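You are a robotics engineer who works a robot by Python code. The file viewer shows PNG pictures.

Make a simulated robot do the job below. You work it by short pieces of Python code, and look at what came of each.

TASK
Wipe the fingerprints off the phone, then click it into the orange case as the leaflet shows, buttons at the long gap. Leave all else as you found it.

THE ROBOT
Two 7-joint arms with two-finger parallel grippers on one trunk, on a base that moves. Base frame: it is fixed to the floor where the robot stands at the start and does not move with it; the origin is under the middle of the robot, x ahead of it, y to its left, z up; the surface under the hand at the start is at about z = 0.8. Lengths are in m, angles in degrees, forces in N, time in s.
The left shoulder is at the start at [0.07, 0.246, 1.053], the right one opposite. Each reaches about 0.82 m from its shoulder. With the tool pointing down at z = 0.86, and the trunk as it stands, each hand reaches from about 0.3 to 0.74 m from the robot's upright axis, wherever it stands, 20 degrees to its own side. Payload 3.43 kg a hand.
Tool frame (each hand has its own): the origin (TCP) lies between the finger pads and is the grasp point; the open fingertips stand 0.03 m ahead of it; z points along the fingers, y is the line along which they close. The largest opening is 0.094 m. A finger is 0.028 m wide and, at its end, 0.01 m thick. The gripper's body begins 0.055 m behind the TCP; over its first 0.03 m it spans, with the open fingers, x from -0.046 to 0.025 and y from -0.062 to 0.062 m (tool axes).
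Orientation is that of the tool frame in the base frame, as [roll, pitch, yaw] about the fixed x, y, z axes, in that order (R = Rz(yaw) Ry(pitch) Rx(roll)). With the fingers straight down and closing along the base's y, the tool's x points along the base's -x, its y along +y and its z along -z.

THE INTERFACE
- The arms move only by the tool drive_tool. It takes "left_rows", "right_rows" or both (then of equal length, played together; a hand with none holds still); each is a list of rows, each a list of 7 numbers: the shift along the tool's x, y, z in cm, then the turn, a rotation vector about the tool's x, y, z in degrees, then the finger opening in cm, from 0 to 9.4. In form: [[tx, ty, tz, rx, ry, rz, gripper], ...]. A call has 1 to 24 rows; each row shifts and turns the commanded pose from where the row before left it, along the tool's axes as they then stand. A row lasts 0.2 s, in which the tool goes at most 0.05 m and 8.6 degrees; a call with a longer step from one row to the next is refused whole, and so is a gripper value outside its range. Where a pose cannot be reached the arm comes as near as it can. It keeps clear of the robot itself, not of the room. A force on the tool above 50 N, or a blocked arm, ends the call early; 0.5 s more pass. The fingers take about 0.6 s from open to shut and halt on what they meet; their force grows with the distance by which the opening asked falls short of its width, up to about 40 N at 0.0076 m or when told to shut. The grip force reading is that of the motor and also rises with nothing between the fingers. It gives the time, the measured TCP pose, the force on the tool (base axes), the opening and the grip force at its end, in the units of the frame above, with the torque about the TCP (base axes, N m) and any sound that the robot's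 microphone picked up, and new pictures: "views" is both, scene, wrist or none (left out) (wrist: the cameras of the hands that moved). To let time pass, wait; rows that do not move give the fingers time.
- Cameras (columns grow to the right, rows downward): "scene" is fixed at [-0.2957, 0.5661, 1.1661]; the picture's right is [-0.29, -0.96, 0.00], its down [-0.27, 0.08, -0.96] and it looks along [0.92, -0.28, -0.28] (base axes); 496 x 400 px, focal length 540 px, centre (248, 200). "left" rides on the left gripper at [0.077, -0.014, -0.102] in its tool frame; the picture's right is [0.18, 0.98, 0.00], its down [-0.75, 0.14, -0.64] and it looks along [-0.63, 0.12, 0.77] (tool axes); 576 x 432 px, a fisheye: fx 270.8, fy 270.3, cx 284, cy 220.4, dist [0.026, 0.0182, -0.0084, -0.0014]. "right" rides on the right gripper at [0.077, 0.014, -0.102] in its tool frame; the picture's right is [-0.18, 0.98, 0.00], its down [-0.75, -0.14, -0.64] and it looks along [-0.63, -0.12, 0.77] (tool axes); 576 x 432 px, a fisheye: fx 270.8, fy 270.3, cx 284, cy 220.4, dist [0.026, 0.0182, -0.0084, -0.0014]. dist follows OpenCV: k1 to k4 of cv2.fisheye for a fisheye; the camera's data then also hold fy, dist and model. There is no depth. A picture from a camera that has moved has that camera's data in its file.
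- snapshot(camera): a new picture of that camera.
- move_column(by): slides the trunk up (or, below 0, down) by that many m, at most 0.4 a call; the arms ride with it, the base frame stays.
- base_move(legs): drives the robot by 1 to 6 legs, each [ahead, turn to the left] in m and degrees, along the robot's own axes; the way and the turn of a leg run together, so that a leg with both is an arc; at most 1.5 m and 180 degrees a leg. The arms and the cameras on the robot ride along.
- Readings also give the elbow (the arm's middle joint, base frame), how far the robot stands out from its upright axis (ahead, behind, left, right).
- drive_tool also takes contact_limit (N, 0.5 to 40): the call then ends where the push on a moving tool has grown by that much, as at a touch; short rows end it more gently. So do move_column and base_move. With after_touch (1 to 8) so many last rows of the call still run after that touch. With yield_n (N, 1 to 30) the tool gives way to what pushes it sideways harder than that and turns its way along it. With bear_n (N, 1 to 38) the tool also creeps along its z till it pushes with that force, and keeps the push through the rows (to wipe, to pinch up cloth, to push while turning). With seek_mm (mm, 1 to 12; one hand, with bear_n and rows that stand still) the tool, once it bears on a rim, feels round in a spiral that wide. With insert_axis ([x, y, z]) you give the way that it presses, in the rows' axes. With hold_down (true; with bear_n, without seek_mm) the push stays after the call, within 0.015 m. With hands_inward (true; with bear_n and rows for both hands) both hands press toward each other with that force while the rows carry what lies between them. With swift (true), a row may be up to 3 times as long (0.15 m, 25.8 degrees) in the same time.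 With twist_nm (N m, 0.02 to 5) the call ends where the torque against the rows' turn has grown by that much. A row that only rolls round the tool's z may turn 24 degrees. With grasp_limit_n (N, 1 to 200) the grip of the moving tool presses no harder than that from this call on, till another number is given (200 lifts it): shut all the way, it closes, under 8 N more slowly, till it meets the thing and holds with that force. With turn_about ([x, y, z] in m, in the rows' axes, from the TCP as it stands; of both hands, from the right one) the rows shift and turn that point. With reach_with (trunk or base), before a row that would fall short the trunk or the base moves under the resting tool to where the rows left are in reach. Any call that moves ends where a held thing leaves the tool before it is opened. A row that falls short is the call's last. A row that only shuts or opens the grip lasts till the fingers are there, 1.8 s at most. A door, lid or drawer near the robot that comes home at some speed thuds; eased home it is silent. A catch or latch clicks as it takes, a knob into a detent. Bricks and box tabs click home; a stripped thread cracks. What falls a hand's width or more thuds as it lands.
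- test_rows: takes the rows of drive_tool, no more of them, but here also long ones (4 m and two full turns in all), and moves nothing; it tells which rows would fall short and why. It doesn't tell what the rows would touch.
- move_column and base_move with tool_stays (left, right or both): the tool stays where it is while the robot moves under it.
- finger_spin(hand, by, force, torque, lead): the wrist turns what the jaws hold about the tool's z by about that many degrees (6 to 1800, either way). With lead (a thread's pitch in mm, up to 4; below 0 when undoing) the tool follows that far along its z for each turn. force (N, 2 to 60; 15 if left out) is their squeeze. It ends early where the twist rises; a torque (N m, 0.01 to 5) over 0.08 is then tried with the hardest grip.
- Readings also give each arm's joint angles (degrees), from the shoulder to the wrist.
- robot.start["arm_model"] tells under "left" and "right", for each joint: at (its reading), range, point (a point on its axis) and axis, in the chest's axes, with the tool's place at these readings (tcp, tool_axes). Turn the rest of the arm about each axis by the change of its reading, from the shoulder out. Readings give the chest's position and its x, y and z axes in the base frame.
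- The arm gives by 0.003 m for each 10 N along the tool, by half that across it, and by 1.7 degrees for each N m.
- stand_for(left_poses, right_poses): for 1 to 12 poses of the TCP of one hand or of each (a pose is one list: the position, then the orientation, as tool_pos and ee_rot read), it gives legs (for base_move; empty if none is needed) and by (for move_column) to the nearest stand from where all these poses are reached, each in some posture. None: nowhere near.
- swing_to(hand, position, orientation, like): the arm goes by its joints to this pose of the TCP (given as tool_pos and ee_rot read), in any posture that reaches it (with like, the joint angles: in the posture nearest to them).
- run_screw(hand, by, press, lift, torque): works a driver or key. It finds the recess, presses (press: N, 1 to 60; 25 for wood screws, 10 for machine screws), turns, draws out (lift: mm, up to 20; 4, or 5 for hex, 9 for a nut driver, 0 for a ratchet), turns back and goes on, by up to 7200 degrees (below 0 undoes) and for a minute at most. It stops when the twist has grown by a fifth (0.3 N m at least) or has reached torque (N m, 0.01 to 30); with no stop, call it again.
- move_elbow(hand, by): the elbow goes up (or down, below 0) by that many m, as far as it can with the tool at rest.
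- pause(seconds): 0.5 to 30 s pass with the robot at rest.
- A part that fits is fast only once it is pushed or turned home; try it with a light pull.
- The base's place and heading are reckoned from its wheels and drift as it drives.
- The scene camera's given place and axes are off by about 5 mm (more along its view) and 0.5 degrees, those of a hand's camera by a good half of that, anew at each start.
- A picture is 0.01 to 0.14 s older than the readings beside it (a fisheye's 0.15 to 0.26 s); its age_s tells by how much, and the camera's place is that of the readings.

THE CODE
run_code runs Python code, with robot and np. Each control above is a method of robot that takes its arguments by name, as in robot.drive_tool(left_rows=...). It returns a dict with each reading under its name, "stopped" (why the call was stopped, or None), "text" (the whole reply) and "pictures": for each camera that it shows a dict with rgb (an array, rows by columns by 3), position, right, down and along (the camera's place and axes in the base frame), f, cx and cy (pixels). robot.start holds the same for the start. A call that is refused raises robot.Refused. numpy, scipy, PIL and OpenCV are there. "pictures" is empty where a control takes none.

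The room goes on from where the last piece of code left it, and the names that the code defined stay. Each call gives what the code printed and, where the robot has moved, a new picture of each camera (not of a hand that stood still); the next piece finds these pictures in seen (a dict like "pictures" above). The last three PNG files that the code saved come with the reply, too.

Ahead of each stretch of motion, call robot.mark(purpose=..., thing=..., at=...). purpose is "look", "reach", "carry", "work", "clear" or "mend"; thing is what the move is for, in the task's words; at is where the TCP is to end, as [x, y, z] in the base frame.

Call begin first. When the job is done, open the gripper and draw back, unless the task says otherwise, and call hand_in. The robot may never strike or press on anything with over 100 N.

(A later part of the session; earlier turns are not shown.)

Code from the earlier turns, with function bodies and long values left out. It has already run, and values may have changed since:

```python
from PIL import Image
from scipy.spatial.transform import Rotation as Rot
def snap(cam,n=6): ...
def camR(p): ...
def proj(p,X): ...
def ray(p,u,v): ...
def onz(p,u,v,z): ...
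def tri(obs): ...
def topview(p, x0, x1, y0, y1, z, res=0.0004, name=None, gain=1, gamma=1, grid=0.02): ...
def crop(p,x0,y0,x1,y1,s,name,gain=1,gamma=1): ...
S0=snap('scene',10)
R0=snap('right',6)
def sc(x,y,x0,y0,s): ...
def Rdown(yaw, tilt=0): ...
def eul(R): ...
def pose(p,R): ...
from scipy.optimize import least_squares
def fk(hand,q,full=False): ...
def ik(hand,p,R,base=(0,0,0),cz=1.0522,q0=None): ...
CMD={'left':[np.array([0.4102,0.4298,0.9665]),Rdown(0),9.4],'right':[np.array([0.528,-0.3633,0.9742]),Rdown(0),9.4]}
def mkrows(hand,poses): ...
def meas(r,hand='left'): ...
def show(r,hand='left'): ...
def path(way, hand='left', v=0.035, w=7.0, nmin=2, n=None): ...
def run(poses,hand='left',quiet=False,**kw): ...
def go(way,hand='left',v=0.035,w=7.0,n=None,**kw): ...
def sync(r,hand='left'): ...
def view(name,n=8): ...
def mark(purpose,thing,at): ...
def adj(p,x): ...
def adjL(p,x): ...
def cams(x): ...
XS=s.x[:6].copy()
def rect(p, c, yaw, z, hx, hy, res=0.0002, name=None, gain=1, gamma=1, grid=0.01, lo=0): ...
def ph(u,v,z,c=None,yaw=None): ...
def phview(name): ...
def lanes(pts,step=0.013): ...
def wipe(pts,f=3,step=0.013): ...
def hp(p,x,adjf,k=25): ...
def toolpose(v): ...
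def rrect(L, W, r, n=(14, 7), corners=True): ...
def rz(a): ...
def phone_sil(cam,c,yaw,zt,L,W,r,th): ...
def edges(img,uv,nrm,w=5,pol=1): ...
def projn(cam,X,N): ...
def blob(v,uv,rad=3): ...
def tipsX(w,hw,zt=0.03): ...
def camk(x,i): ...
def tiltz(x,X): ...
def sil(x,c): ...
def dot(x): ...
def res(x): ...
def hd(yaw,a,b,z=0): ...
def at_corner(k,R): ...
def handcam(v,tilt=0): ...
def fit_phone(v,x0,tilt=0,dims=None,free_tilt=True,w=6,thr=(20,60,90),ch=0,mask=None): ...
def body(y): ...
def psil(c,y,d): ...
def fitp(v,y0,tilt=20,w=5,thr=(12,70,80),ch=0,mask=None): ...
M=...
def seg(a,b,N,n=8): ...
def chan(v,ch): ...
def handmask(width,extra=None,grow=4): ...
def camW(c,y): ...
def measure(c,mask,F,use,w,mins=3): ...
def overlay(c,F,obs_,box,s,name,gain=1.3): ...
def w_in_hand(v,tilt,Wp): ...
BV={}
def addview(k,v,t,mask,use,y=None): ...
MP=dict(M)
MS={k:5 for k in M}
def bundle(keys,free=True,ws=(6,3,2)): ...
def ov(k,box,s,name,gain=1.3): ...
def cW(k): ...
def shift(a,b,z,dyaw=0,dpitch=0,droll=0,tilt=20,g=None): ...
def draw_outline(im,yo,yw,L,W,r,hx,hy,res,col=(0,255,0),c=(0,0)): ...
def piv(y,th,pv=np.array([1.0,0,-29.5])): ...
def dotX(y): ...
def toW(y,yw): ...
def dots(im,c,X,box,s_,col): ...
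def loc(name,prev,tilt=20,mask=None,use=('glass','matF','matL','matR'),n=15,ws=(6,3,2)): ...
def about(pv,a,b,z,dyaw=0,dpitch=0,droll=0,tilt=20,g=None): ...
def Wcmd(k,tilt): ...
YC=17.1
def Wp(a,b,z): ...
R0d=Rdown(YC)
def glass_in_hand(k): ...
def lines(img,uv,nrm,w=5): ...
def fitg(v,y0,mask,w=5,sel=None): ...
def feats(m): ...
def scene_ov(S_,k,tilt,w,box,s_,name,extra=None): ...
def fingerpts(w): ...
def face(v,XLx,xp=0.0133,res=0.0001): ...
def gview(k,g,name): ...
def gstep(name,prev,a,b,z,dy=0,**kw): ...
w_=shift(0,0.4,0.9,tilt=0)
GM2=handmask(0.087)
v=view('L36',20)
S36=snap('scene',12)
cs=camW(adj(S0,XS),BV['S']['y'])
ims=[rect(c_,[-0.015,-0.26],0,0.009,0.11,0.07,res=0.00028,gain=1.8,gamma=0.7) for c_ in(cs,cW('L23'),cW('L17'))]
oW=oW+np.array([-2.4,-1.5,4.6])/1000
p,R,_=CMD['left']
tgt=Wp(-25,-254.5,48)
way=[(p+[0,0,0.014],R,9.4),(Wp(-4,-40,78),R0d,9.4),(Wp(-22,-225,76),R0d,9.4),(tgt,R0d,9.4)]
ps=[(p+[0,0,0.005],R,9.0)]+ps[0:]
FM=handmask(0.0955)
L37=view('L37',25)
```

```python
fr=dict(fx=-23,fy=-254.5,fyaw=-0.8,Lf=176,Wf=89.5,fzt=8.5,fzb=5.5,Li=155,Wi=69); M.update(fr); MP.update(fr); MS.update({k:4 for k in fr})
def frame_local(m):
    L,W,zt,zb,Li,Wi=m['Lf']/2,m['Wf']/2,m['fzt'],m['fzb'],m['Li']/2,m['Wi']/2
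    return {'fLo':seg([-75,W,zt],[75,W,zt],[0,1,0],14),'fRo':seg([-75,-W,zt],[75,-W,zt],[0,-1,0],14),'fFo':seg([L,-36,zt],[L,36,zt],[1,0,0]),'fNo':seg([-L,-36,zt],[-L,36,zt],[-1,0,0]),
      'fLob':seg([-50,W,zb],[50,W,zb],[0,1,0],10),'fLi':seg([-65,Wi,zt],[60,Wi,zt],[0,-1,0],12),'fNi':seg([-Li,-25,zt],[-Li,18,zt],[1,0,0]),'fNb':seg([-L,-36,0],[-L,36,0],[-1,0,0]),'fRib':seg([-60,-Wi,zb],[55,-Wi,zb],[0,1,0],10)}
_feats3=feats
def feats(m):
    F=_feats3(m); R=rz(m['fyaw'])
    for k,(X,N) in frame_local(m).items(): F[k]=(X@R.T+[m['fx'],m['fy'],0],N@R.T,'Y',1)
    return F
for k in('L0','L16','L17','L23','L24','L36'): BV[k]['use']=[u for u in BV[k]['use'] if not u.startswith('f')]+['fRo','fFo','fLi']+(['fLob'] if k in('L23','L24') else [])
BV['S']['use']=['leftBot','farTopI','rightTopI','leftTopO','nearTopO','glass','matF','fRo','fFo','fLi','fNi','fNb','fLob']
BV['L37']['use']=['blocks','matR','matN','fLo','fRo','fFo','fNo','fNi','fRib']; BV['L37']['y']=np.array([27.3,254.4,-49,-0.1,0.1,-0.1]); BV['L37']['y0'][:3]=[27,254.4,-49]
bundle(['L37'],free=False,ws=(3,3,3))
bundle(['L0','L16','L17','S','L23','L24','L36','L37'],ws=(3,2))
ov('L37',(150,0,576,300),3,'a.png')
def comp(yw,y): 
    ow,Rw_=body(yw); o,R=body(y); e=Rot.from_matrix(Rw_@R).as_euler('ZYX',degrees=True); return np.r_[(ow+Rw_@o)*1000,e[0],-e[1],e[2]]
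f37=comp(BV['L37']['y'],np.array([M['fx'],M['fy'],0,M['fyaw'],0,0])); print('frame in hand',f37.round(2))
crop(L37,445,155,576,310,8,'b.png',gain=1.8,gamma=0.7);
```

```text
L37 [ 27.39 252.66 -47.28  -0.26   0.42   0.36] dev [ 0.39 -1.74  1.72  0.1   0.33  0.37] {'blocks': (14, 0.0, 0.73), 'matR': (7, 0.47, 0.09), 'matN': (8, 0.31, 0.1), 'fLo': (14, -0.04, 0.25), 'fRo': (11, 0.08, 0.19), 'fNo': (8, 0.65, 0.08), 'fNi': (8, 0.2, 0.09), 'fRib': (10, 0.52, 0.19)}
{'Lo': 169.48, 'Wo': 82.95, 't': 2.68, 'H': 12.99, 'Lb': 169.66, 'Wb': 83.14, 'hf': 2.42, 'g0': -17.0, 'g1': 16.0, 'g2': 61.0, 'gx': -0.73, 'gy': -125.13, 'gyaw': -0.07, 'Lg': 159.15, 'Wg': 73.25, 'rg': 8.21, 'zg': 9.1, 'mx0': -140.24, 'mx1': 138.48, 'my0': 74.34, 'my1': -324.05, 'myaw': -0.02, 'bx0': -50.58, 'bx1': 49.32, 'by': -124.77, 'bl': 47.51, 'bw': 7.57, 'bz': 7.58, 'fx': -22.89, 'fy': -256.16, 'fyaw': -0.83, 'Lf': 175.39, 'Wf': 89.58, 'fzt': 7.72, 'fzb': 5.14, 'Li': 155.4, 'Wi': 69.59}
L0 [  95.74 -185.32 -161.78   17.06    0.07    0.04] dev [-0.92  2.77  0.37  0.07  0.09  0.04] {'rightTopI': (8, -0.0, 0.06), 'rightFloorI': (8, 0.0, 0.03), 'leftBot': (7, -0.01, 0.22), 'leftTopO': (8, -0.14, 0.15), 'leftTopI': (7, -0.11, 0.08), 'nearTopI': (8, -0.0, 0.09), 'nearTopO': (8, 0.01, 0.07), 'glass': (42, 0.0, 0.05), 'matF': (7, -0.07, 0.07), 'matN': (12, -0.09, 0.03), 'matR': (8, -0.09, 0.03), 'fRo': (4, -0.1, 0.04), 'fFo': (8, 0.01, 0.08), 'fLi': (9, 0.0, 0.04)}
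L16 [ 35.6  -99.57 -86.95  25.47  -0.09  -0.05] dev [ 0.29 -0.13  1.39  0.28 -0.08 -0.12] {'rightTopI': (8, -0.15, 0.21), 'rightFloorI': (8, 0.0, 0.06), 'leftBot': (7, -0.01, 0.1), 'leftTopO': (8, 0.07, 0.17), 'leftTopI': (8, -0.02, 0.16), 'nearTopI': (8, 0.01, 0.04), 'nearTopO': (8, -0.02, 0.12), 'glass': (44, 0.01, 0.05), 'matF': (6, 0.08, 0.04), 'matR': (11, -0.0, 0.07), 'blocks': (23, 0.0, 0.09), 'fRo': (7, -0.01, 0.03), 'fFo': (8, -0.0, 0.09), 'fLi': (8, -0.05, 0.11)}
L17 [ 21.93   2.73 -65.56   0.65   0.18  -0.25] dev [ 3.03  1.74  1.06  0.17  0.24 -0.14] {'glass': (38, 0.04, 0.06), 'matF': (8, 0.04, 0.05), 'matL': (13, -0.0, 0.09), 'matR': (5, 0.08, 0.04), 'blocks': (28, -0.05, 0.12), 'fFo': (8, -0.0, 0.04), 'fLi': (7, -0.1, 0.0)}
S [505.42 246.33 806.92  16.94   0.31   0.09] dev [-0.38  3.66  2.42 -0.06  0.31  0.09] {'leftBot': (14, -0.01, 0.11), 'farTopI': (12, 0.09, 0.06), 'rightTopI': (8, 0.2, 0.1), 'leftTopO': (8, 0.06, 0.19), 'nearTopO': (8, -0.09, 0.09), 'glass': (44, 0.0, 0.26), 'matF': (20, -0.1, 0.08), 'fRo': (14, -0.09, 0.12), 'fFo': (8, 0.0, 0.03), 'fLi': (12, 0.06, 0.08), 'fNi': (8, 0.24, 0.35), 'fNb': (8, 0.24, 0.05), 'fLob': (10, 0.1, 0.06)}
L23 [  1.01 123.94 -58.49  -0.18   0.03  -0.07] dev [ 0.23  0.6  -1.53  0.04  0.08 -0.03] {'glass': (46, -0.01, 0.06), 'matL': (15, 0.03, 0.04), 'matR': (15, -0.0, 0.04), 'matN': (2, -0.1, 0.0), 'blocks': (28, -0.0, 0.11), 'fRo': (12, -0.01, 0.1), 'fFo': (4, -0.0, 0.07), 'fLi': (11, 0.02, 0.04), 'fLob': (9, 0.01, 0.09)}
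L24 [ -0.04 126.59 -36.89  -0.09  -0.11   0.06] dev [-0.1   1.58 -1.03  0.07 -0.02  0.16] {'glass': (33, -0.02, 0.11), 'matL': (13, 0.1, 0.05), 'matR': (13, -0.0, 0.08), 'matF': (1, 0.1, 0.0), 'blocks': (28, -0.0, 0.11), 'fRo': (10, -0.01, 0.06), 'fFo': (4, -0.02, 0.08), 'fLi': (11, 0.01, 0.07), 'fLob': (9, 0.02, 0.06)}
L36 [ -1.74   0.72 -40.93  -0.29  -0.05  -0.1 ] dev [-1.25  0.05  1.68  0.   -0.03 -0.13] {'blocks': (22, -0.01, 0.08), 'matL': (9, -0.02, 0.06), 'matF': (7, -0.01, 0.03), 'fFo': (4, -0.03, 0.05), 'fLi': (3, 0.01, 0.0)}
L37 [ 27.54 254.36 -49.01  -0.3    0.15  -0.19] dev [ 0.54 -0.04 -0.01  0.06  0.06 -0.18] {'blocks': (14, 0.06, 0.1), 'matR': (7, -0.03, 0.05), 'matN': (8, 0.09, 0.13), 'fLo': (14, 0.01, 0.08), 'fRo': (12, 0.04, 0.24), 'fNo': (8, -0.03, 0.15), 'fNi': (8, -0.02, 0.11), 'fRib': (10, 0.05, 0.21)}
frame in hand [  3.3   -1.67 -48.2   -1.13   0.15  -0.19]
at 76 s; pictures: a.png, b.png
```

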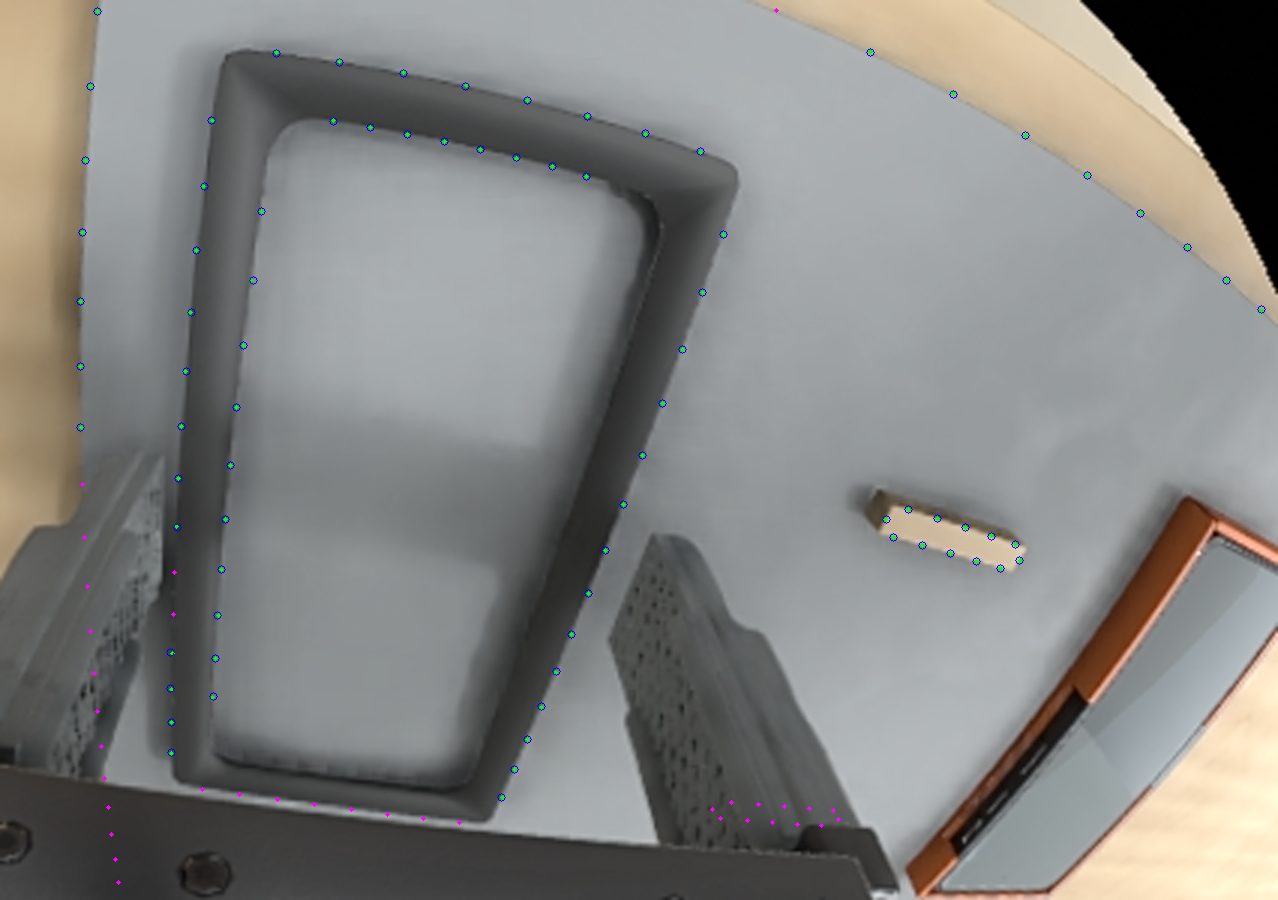

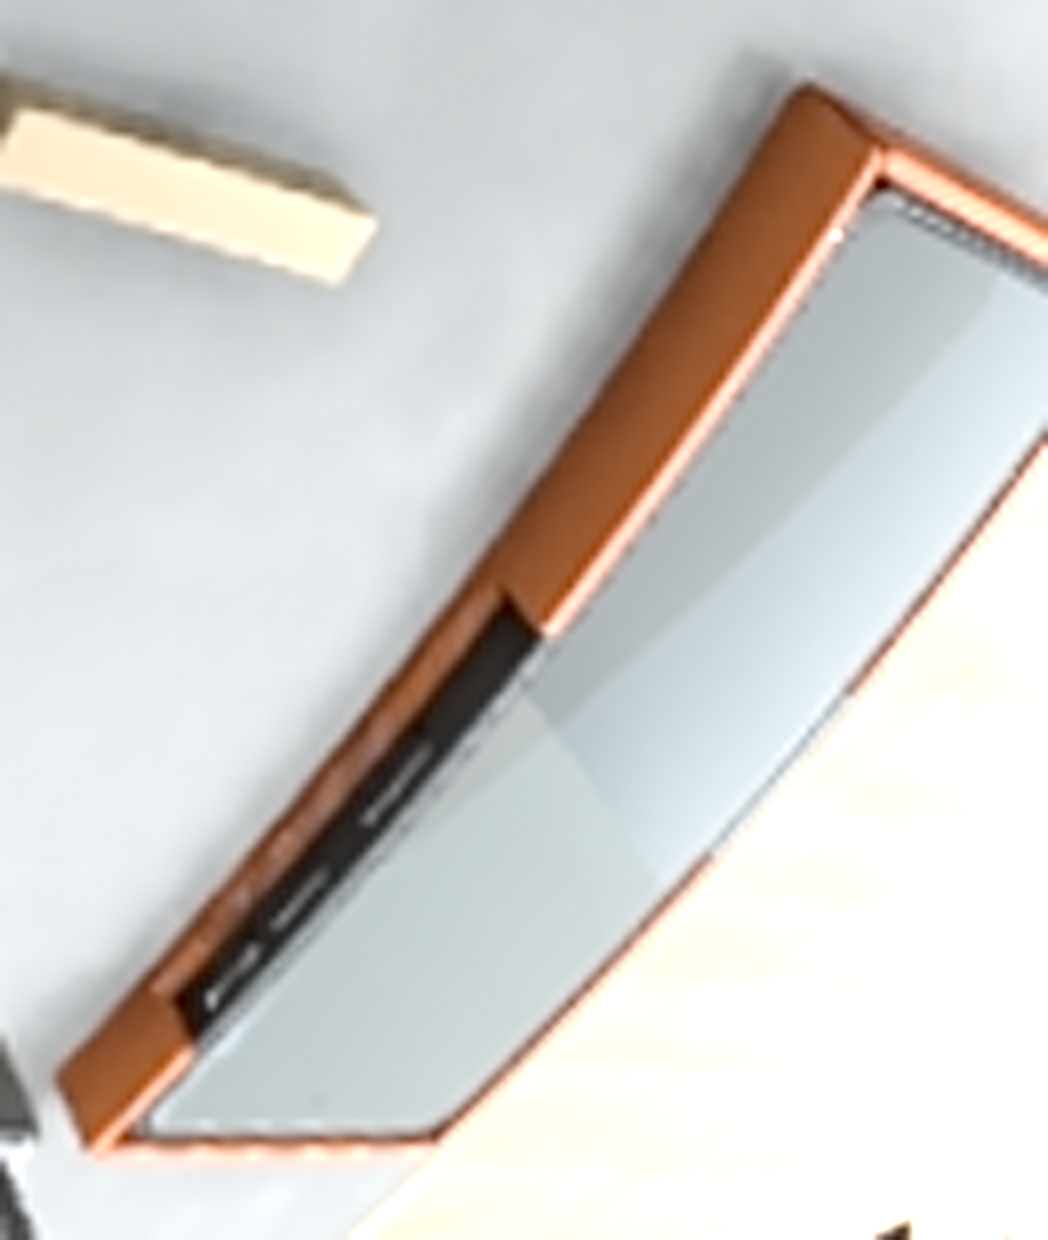

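```python
FL=frame_local(M)
def fitf(v,y0,mask,use=('fLo','fRo','fFo','fNo','fNi','fRib'),ws=(5,2),zs=3):
    c=handcam(v,0); y=np.array(y0,float); yp=y.copy(); F={k:(X,N,'Y',1) for k,(X,N) in FL.items()}
    for w in ws:
        ob=measure(camW(c,y),mask,F,use,w)
        def f(y):
            cc=camW(c,y); return np.concatenate([((proj(cc,F[k][0]/1000)-q)*n).sum(1)[ok]/0.25 for k,(ok,q,n) in ob.items()]+[(y[4:]-yp[4:])/0.4,[(y[2]-yp[2])/zs]])
        s=least_squares(f,y,loss='soft_l1',x_scale='jac'); y=s.x
    print('frame in hand',y.round(2),'n',len(s.fun)-3,'rms',(s.fun[:-3].std()*0.25).round(2)); return y
w_=shift(3.0,-1.5,-7.5,-1.05,tilt=0)
mark('reach','case frame',w_[0]-[0,0,0.008])
r=go([w_],v=0.005)
L38=view('L38',12); f38=fitf(L38,f37-[3,-1.5,-7.5,-1.05,0,0],FM)
rect(handcam(L38,0),[0,0],0,(f38[2]+7.7)/1000,0.1,0.065,res=0.00015,gain=1.8,gamma=0.7,name='b.png');
```

```text
t 77.5 stopped None pos [ 0.5585 -0.0066  0.8482] d(mm) [ 0.   1.9 -3.1] rot [179.9, 0.1, -163.9] drot [ 0.12 -0.07  0.05]
  F [-0.1, 0.4, 0.3] T [0.01, 0.03, 0.01] w 0.0925 gf 0.1 q [125.2, -13.7, 27.8, 68.5, 0.9, -68.5, 71.6] chest [0.0009, -0.0014, 1.0529]
  >> left joints allow a turn about the tool's z of: [280.0, -40.0]
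frame in hand [ -0.54  -1.02 -40.99   0.14   0.05  -0.06] n 51 rms 0.19
at 78 s; pictures: scene, left, b.png
```

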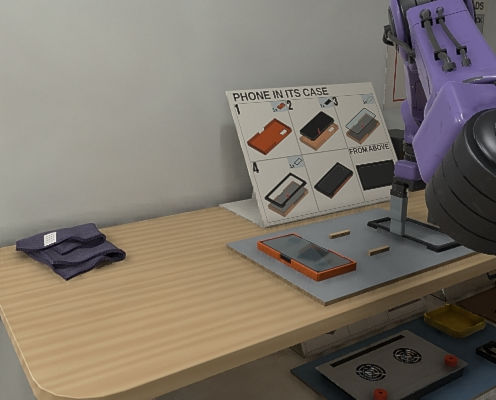

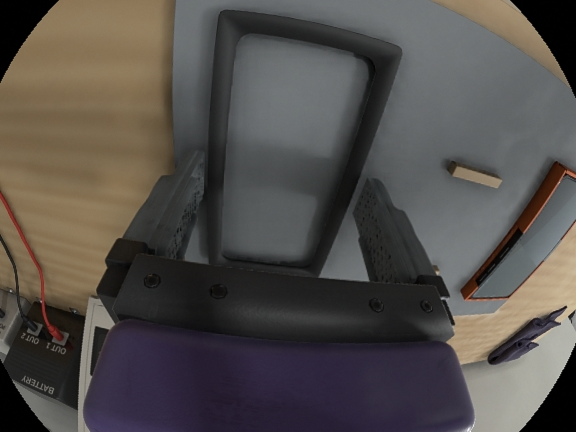

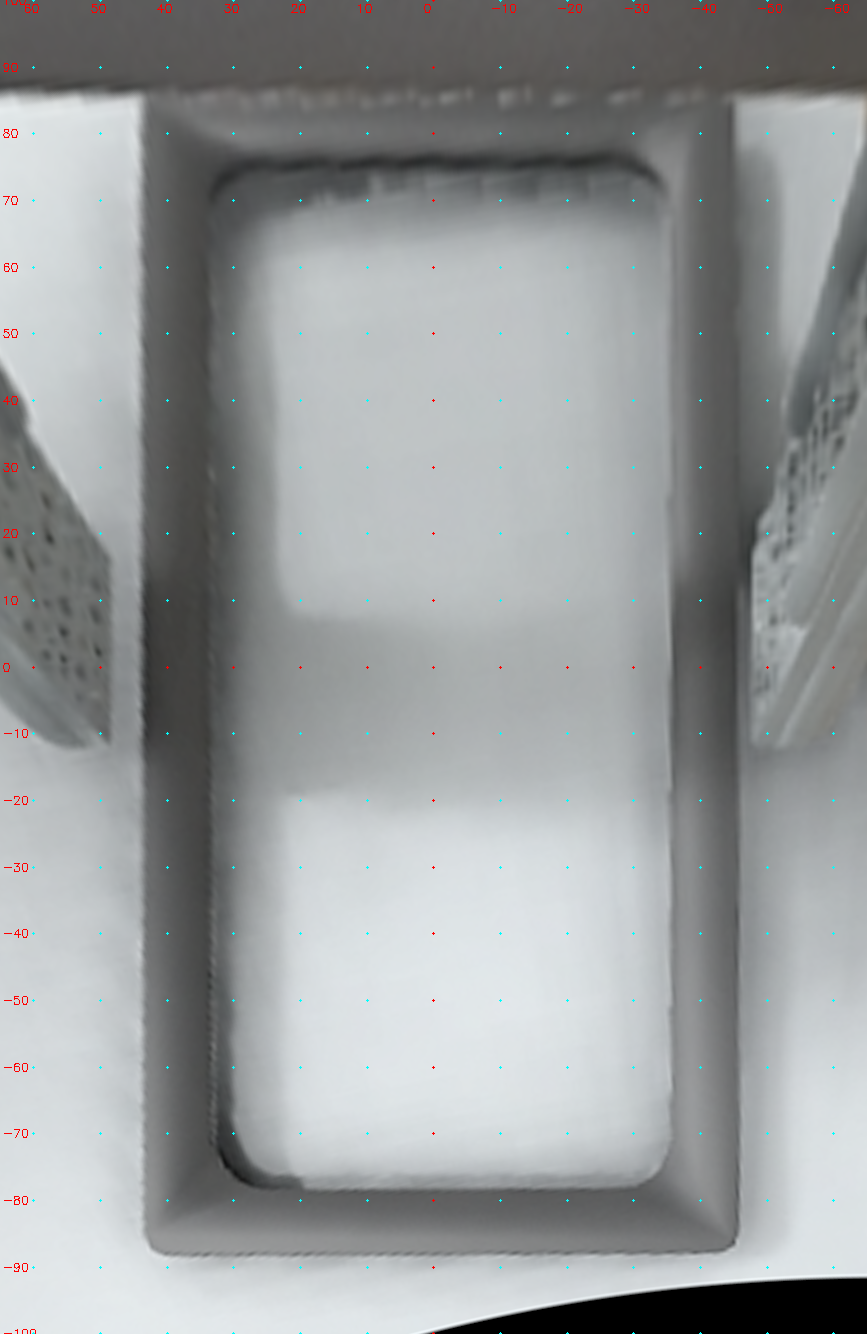

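```python
ps=[shift(-0.2,-0.9,-0.8,tilt=0),shift(-0.2,-1.0,-3.2,tilt=0),shift(-0.2,-1.0,-6,tilt=0),shift(-0.2,-1.0,-7.8,tilt=0)]
mark('reach','case frame',ps[-1][0])
r=run(ps,contact_limit=5)
L39=view('L39',10); f39=fitf(L39,f38+[0,1,7.8,0,0,0],FM)
if r['stopped'] is None and abs(f39[2]+33.2)<1.5:
    p,R,_=CMD['left']; r=run([(p,R,7.0)],grasp_limit_n=25)
    FM=handmask(0.091); L40=view('L40',20); f40=fitf(L40,f39,FM)
    rect(handcam(L40,0),[0,0],0,(f40[2]+7.7)/1000,0.1,0.065,res=0.00015,gain=1.8,gamma=0.7,name='b.png');
```

```text
t 78.7 stopped None pos [ 0.5578 -0.0095  0.8422] d(mm) [-0.7  0.  -1.3] rot [179.9, 0.1, -163.9] drot [ 0.12 -0.07  0.05]
  F [0.2, -0.2, 0.2] T [0.02, -0.03, -0.01] w 0.0925 gf 0.1 q [124.2, -14.2, 27.4, 68.1, 0.7, -67.7, 71.5] chest [0.0009, -0.0014, 1.0529]
  >> left joints allow a turn about the tool's z of: [280.0, -30.0]
frame in hand [ -0.38   0.39 -33.81   0.04   0.15  -0.1 ] n 44 rms 0.17
t 79.5 stopped None pos [ 0.5573 -0.0093  0.8418] d(mm) [-1.2  0.2 -1.7] rot [179.9, 0.0, -163.9] drot [0.1  0.03 0.05]
  F [-0.3, 0.3, 0.4] T [-0.04, 0.04, -0.02] w 0.0889 gf 23.2 q [124.3, -14.2, 27.4, 68.2, 0.6, -67.6, 71.5] chest [0.0009, -0.0014, 1.0529]
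  >> left_mean force: [-0.07, 0.28, 0.07]
  >> right_mean force: [-0.02, 0.01, -0.11]
  >> left joints allow a turn about the tool's z of: [280.0, -30.0]
frame in hand [ -0.14  -0.31 -32.66  -0.     0.03   0.09] n 42 rms 0.2
at 80 s; pictures: scene, left, b.png
```

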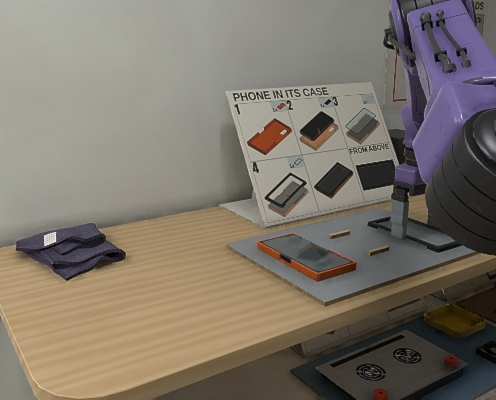

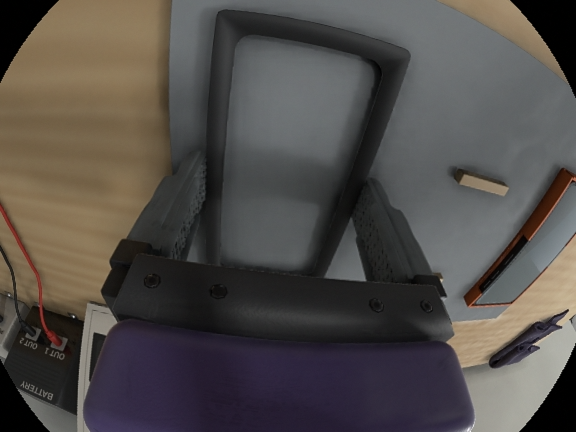

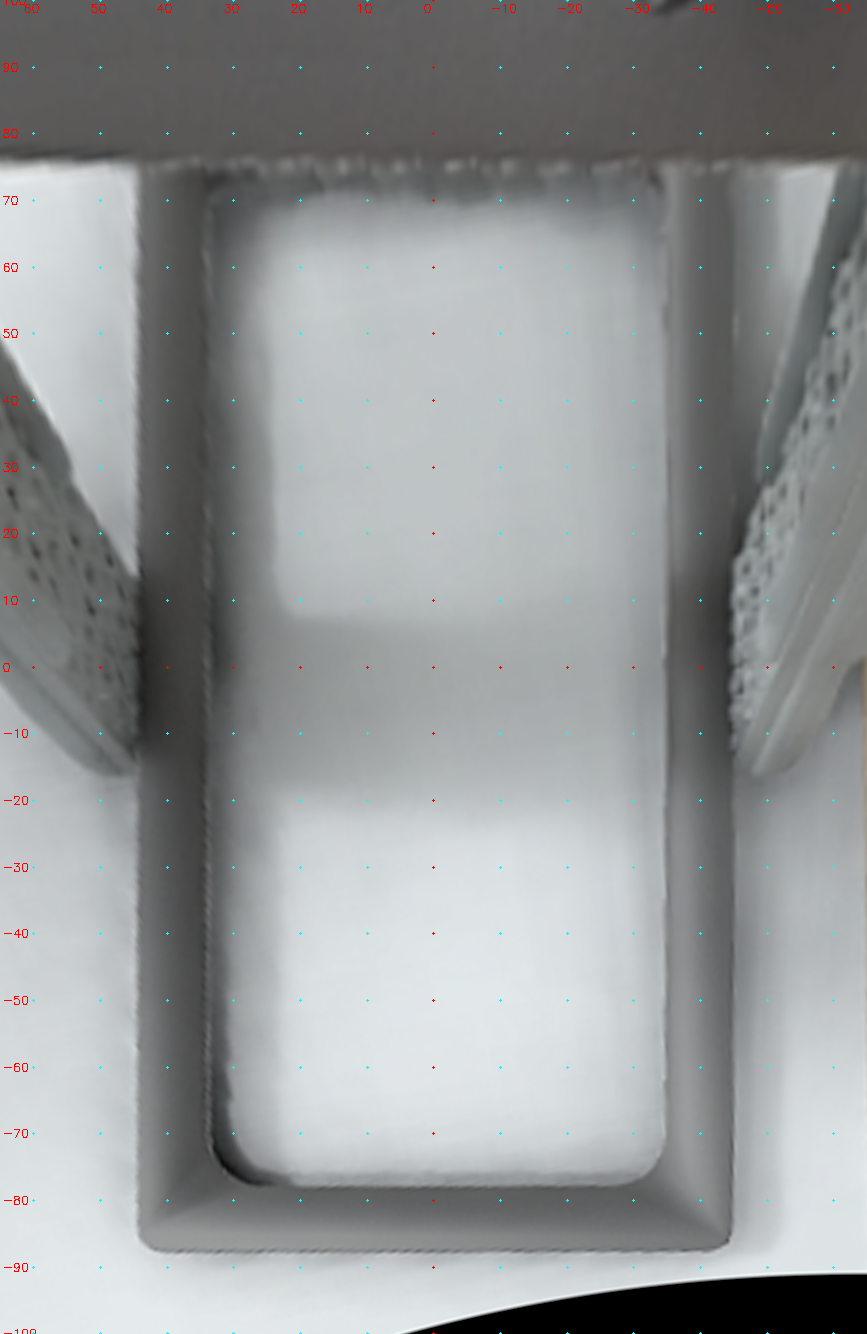

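```python
goal=np.array([0.5072,0.2442,0.8553])+hd(YC,-2.5-0.8,0.7-1.5,5.5); Rf_=Rdown(17.15)
way=[shift(0,1,14,tilt=0),shift(3,45,36,0.1,tilt=0),(goal+hd(YC,-4,-35,16),Rf_,7),(goal,Rf_,7)]
print(robot.test_rows(left_rows=mkrows('left',path(way,v=0.022)))['text'])
mark('carry','case frame',goal-[0,0,0.011])
r=go(way,v=0.022)
def floc(name,y):
    v=view(name,15); addview(name,v,0,FM,['blocks','matL','matF'],y=y); BV[name]['y0'][:3]=BV[name]['y'][:3]; bundle([name],free=False,ws=(3,3,2))
    print('frame in W',toW(f40,BV[name]['y']).round(2)); return v
L41=floc('L41',[0.8,1.5,-52,0,0.3,-0.1])
fitf(L41,f40,FM,use=('fLo','fRo','fNo'),ws=(3,2))
ov('L41',(0,0,576,300),2.4,'a.png')
S41=snap('scene',12); crop(S41,240,215,380,295,9,'c.png',gain=1.5,gamma=0.8);
```

```text
every row is in reach
t 82.9 stopped None pos [0.5048 0.2433 0.8589] d(mm) [ 0.5  0.8 -1.9] rot [-179.9, 0.1, -163.0] drot [-0.07 -0.12 -0.15]
  F [0.3, -0.7, 0.7] T [0.01, 0.0, 0.01] w 0.0889 gf 23.9 q [144.2, 16.6, 11.7, 103.7, -14.5, -53.5, 52.0] chest [0.0008, -0.0013, 1.0532]
  >> left joints allow a turn about the tool's z of: [270.0, -160.0]
L41 [ -0.06   0.15 -51.11   0.03   0.01   0.23] dev [-0.86 -1.35  0.89  0.02 -0.13 -0.  ] {'blocks': (22, -0.08, 0.07), 'matL': (11, -0.0, 0.07), 'matF': (6, -0.01, 0.07)}
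frame in W [-0.08 -0.39 18.45 -0.03  0.03 -0.13]
frame in hand [ -0.18  -0.2  -32.84   0.03  -0.03   0.09] n 26 rms 0.12
at 83 s; pictures: scene, left, a.png, c.png
```

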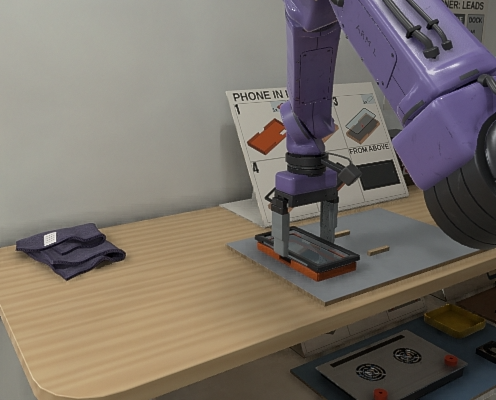

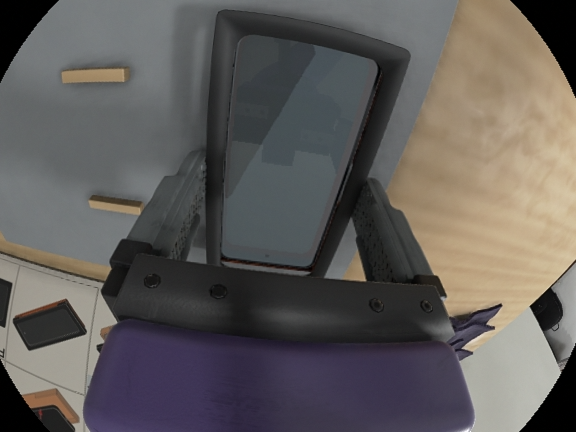

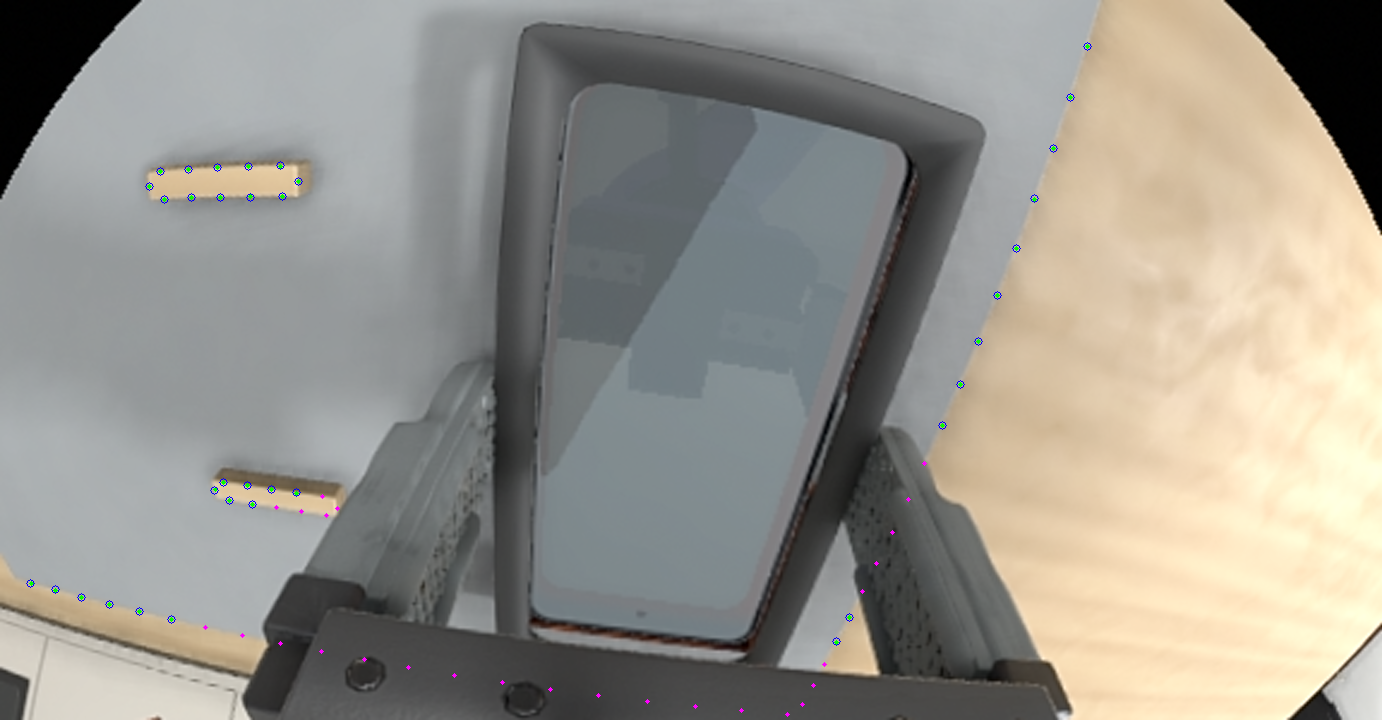

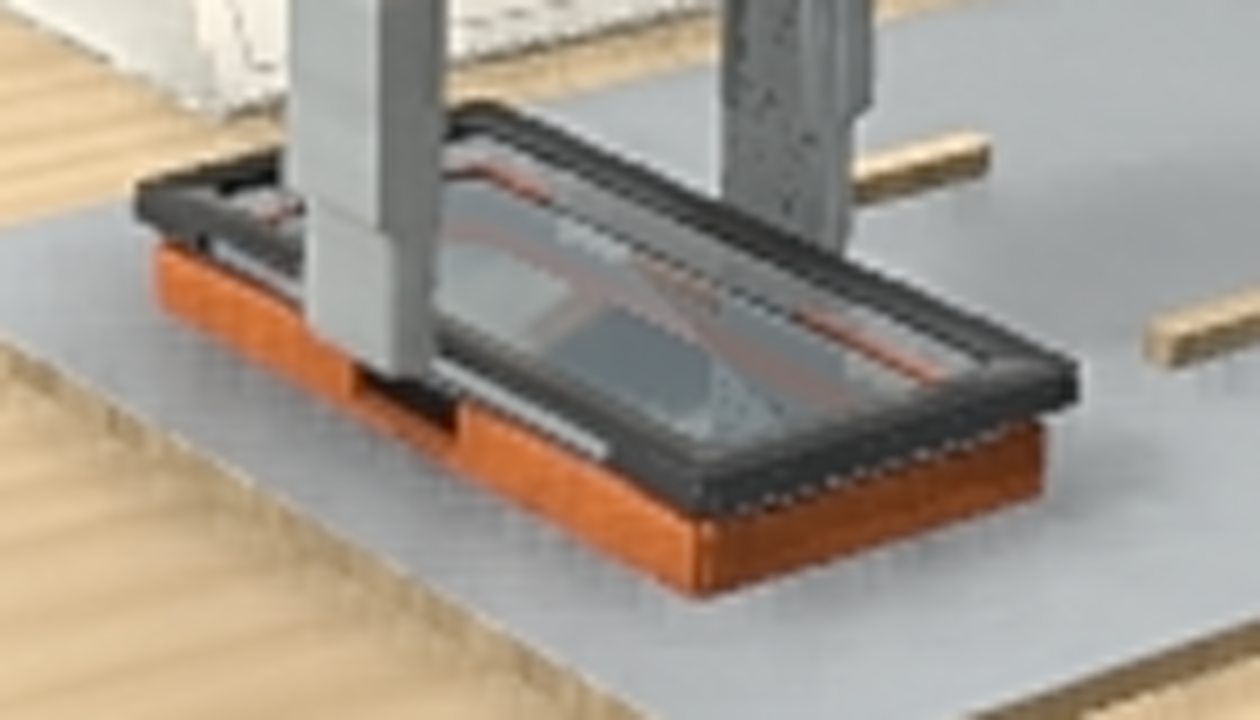

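```python
ps=[shift(0.7,0.2,-2,tilt=0),shift(0.8,0.3,-4,tilt=0)]
mark('carry','case frame',ps[-1][0]); r=run(ps)
L42=floc('L42',BV['L41']['y']-[.8,.3,-4,0,0,0])
ims=[rect(cW(k),[0,0],0,M['H']/1000,0.095,0.055,res=0.00015,gain=1.5,gamma=0.8) for k in('L36','L42')]
draw_outline(ims[0],f40,BV['L42']['y'],M['Lf'],M['Wf'],0.1,0.095,0.055,0.00015)
Image.fromarray(np.hstack(ims)).save('a.png')
```

```text
t 83.7 stopped None pos [0.5039 0.2436 0.8557] d(mm) [-1.1  0.6 -1.1] rot [-179.9, 0.1, -163.0] drot [-0.07 -0.12 -0.15]
  F [-0.3, -0.1, -0.3] T [0.03, -0.01, -0.02] w 0.0889 gf 23.7 q [143.7, 16.6, 11.7, 103.6, -14.7, -52.9, 51.8] chest [0.0009, -0.0013, 1.0532]
  >> left joints allow a turn about the tool's z of: [260.0, -160.0]
L42 [ -0.34   0.15 -47.79   0.01   0.03   0.26] dev [ 0.52  0.3  -0.68 -0.06  0.08  0.11] {'blocks': (21, -0.05, 0.1), 'matL': (11, 0.0, 0.07), 'matF': (6, -0.05, 0.04)}
frame in W [ 0.2  -0.4  15.13 -0.02  0.   -0.16]
at 84 s; pictures: scene, left, a.png
```

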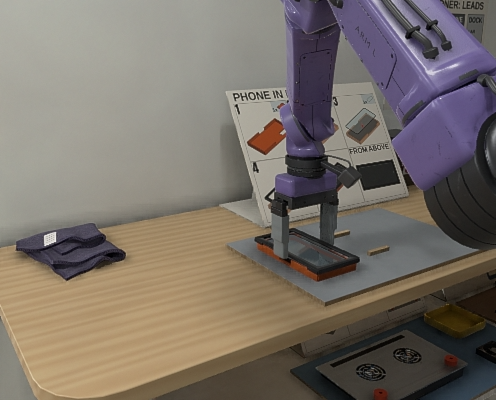

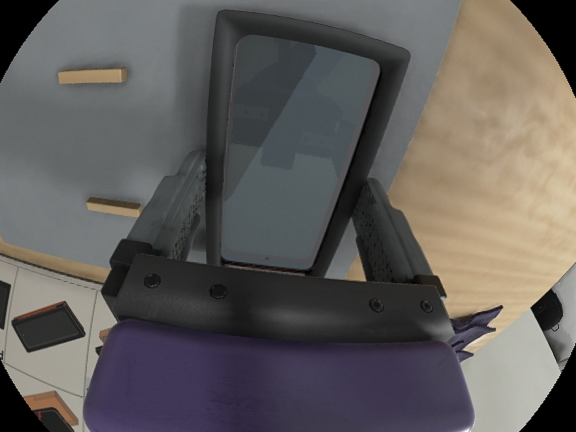

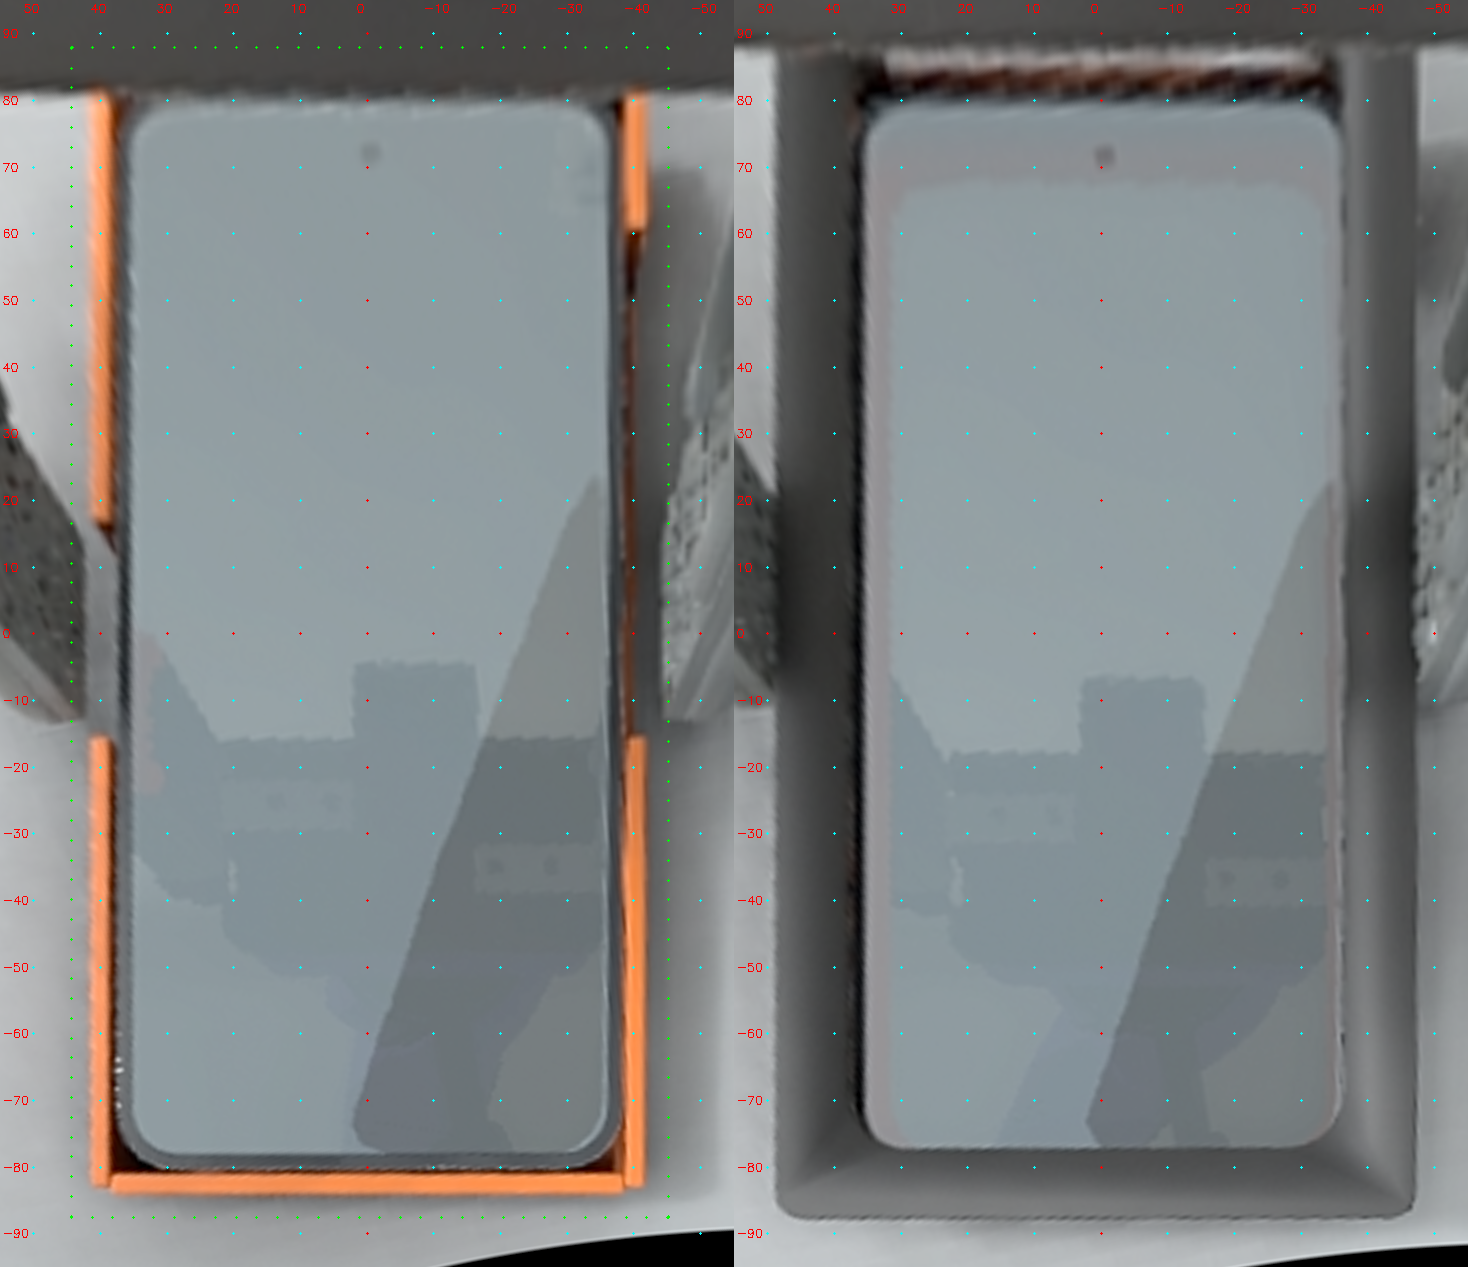

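```python
pre=[CMD['left'][0].copy(),CMD['left'][1].copy()]
ps=[shift(0.5,0.3,-1,tilt=0)]+[shift(0.6,0.35,-z,tilt=0) for z in (2,3,4,5,6,7)]
mark('carry','case frame',ps[-1][0]); r=run(ps,contact_limit=5)
dz=(toolpose(snap('left',1))[0]-toolpose(L42)[0])[2]*1000
L43=floc('L43',BV['L42']['y']-[.5,.3,dz,0,0,0]); f43=fitf(L43,f40,FM,use=('fLo','fRo','fNo'),ws=(4,2))
S43=snap('scene',12); crop(S43,240,215,380,295,9,'c.png',gain=1.5,gamma=0.8);
```

```text
t 85.2 stopped None pos [0.5041 0.2452 0.8506] d(mm) [-1.3  1.7  0.8] rot [-179.9, 0.1, -163.0] drot [-0.07 -0.12 -0.15]
  F [-0.2, -0.6, 4.2] T [-0.01, 0.03, -0.02] w 0.0889 gf 23.4 q [143.0, 16.4, 11.5, 103.4, -15.0, -52.2, 51.6] chest [-0.0, -0.0003, 1.0522]
  >> left joints allow a turn about the tool's z of: [260.0, -160.0]
L43 [ -0.69  -0.09 -42.66  -0.01   0.     0.17] dev [ 0.15  0.06  1.91 -0.07  0.09  0.1 ] {'blocks': (21, -0.01, 0.07), 'matL': (10, -0.01, 0.06), 'matF': (6, -0.02, 0.04)}
frame in W [ 0.54 -0.19  9.99  0.01  0.03 -0.08]
frame in hand [ -0.19  -0.29 -32.74  -0.02   0.04   0.15] n 23 rms 0.12
at 85 s; pictures: scene, left, c.png
```

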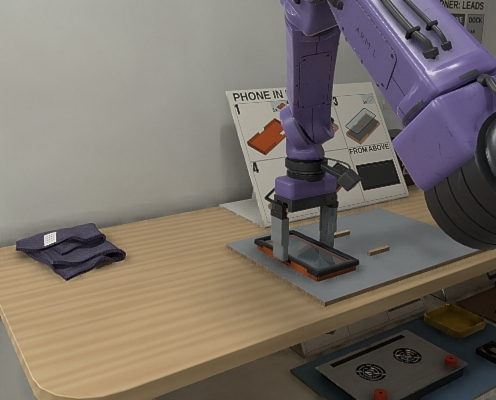

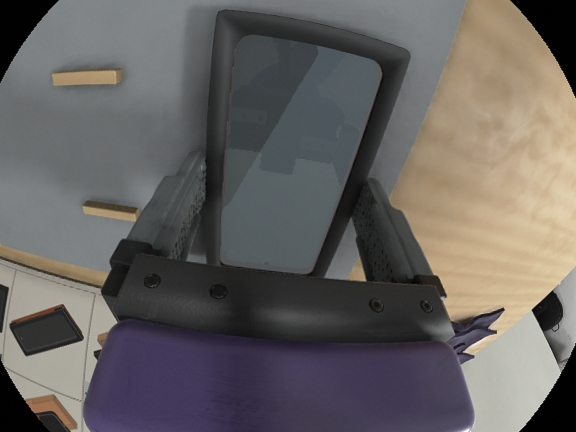

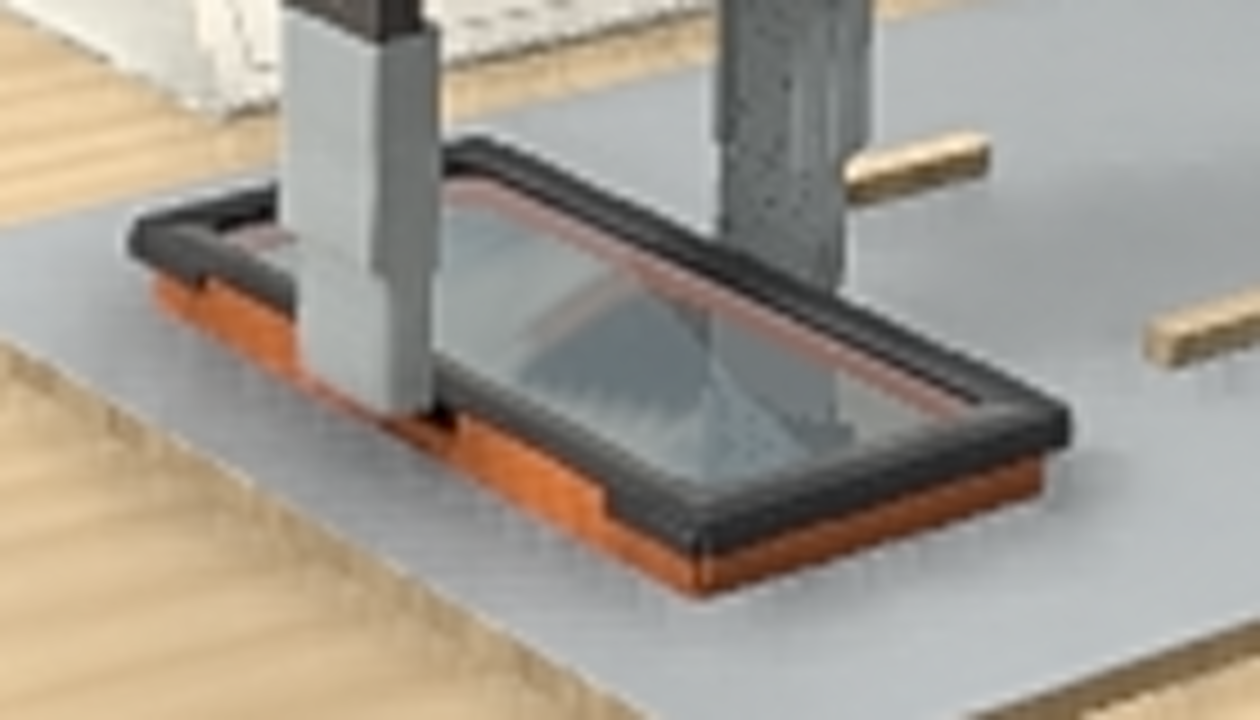

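```python
pre=[CMD['left'][0].copy(),CMD['left'][1].copy()]
ps=[shift(0,0,-z,tilt=0) for z in (1,2,3,4,5,6)]
mark('work','case frame',ps[1][0]); r=run(ps,contact_limit=24)
L44=floc('L44',BV['L43']['y']+[0,0,1.5,0,0,0]); f44=fitf(L44,f43,FM,use=('fLo','fRo','fNo'),ws=(4,2)); print(toW(f44,BV['L44']['y']).round(2))
S44=snap('scene',12); crop(S44,240,215,380,295,9,'c.png',gain=1.5,gamma=0.8);
```

```text
t 86.6 stopped None pos [0.5049 0.2444 0.8504] d(mm) [-0.5  0.9  6.6] rot [179.8, 0.0, -163.0] drot [ 0.19  0.06 -0.15]
  F [-0.3, -1.2, 15.8] T [0.01, 0.17, 0.03] w 0.0889 gf 22.8 q [142.6, 16.2, 11.5, 103.0, -14.8, -52.4, 51.6] chest [-0.0012, -0.0004, 1.0521]
  >> left joints allow a turn about the tool's z of: [260.0, -160.0]
  >> heard: snap
L44 [ -0.44   0.07 -41.64  -0.03   0.12  -0.08] dev [ 0.25  0.15 -0.48 -0.04  0.19  0.03] {'blocks': (21, -0.02, 0.08), 'matL': (10, -0.01, 0.06), 'matF': (6, -0.08, 0.05)}
frame in W [ 0.31 -0.39  8.97  0.03 -0.09  0.17]
frame in hand [ -0.19  -0.28 -32.73  -0.     0.05   0.2 ] n 23 rms 0.13
[ 0.27 -0.36  8.91  0.03 -0.07  0.28]
at 87 s; pictures: scene, c.png
```

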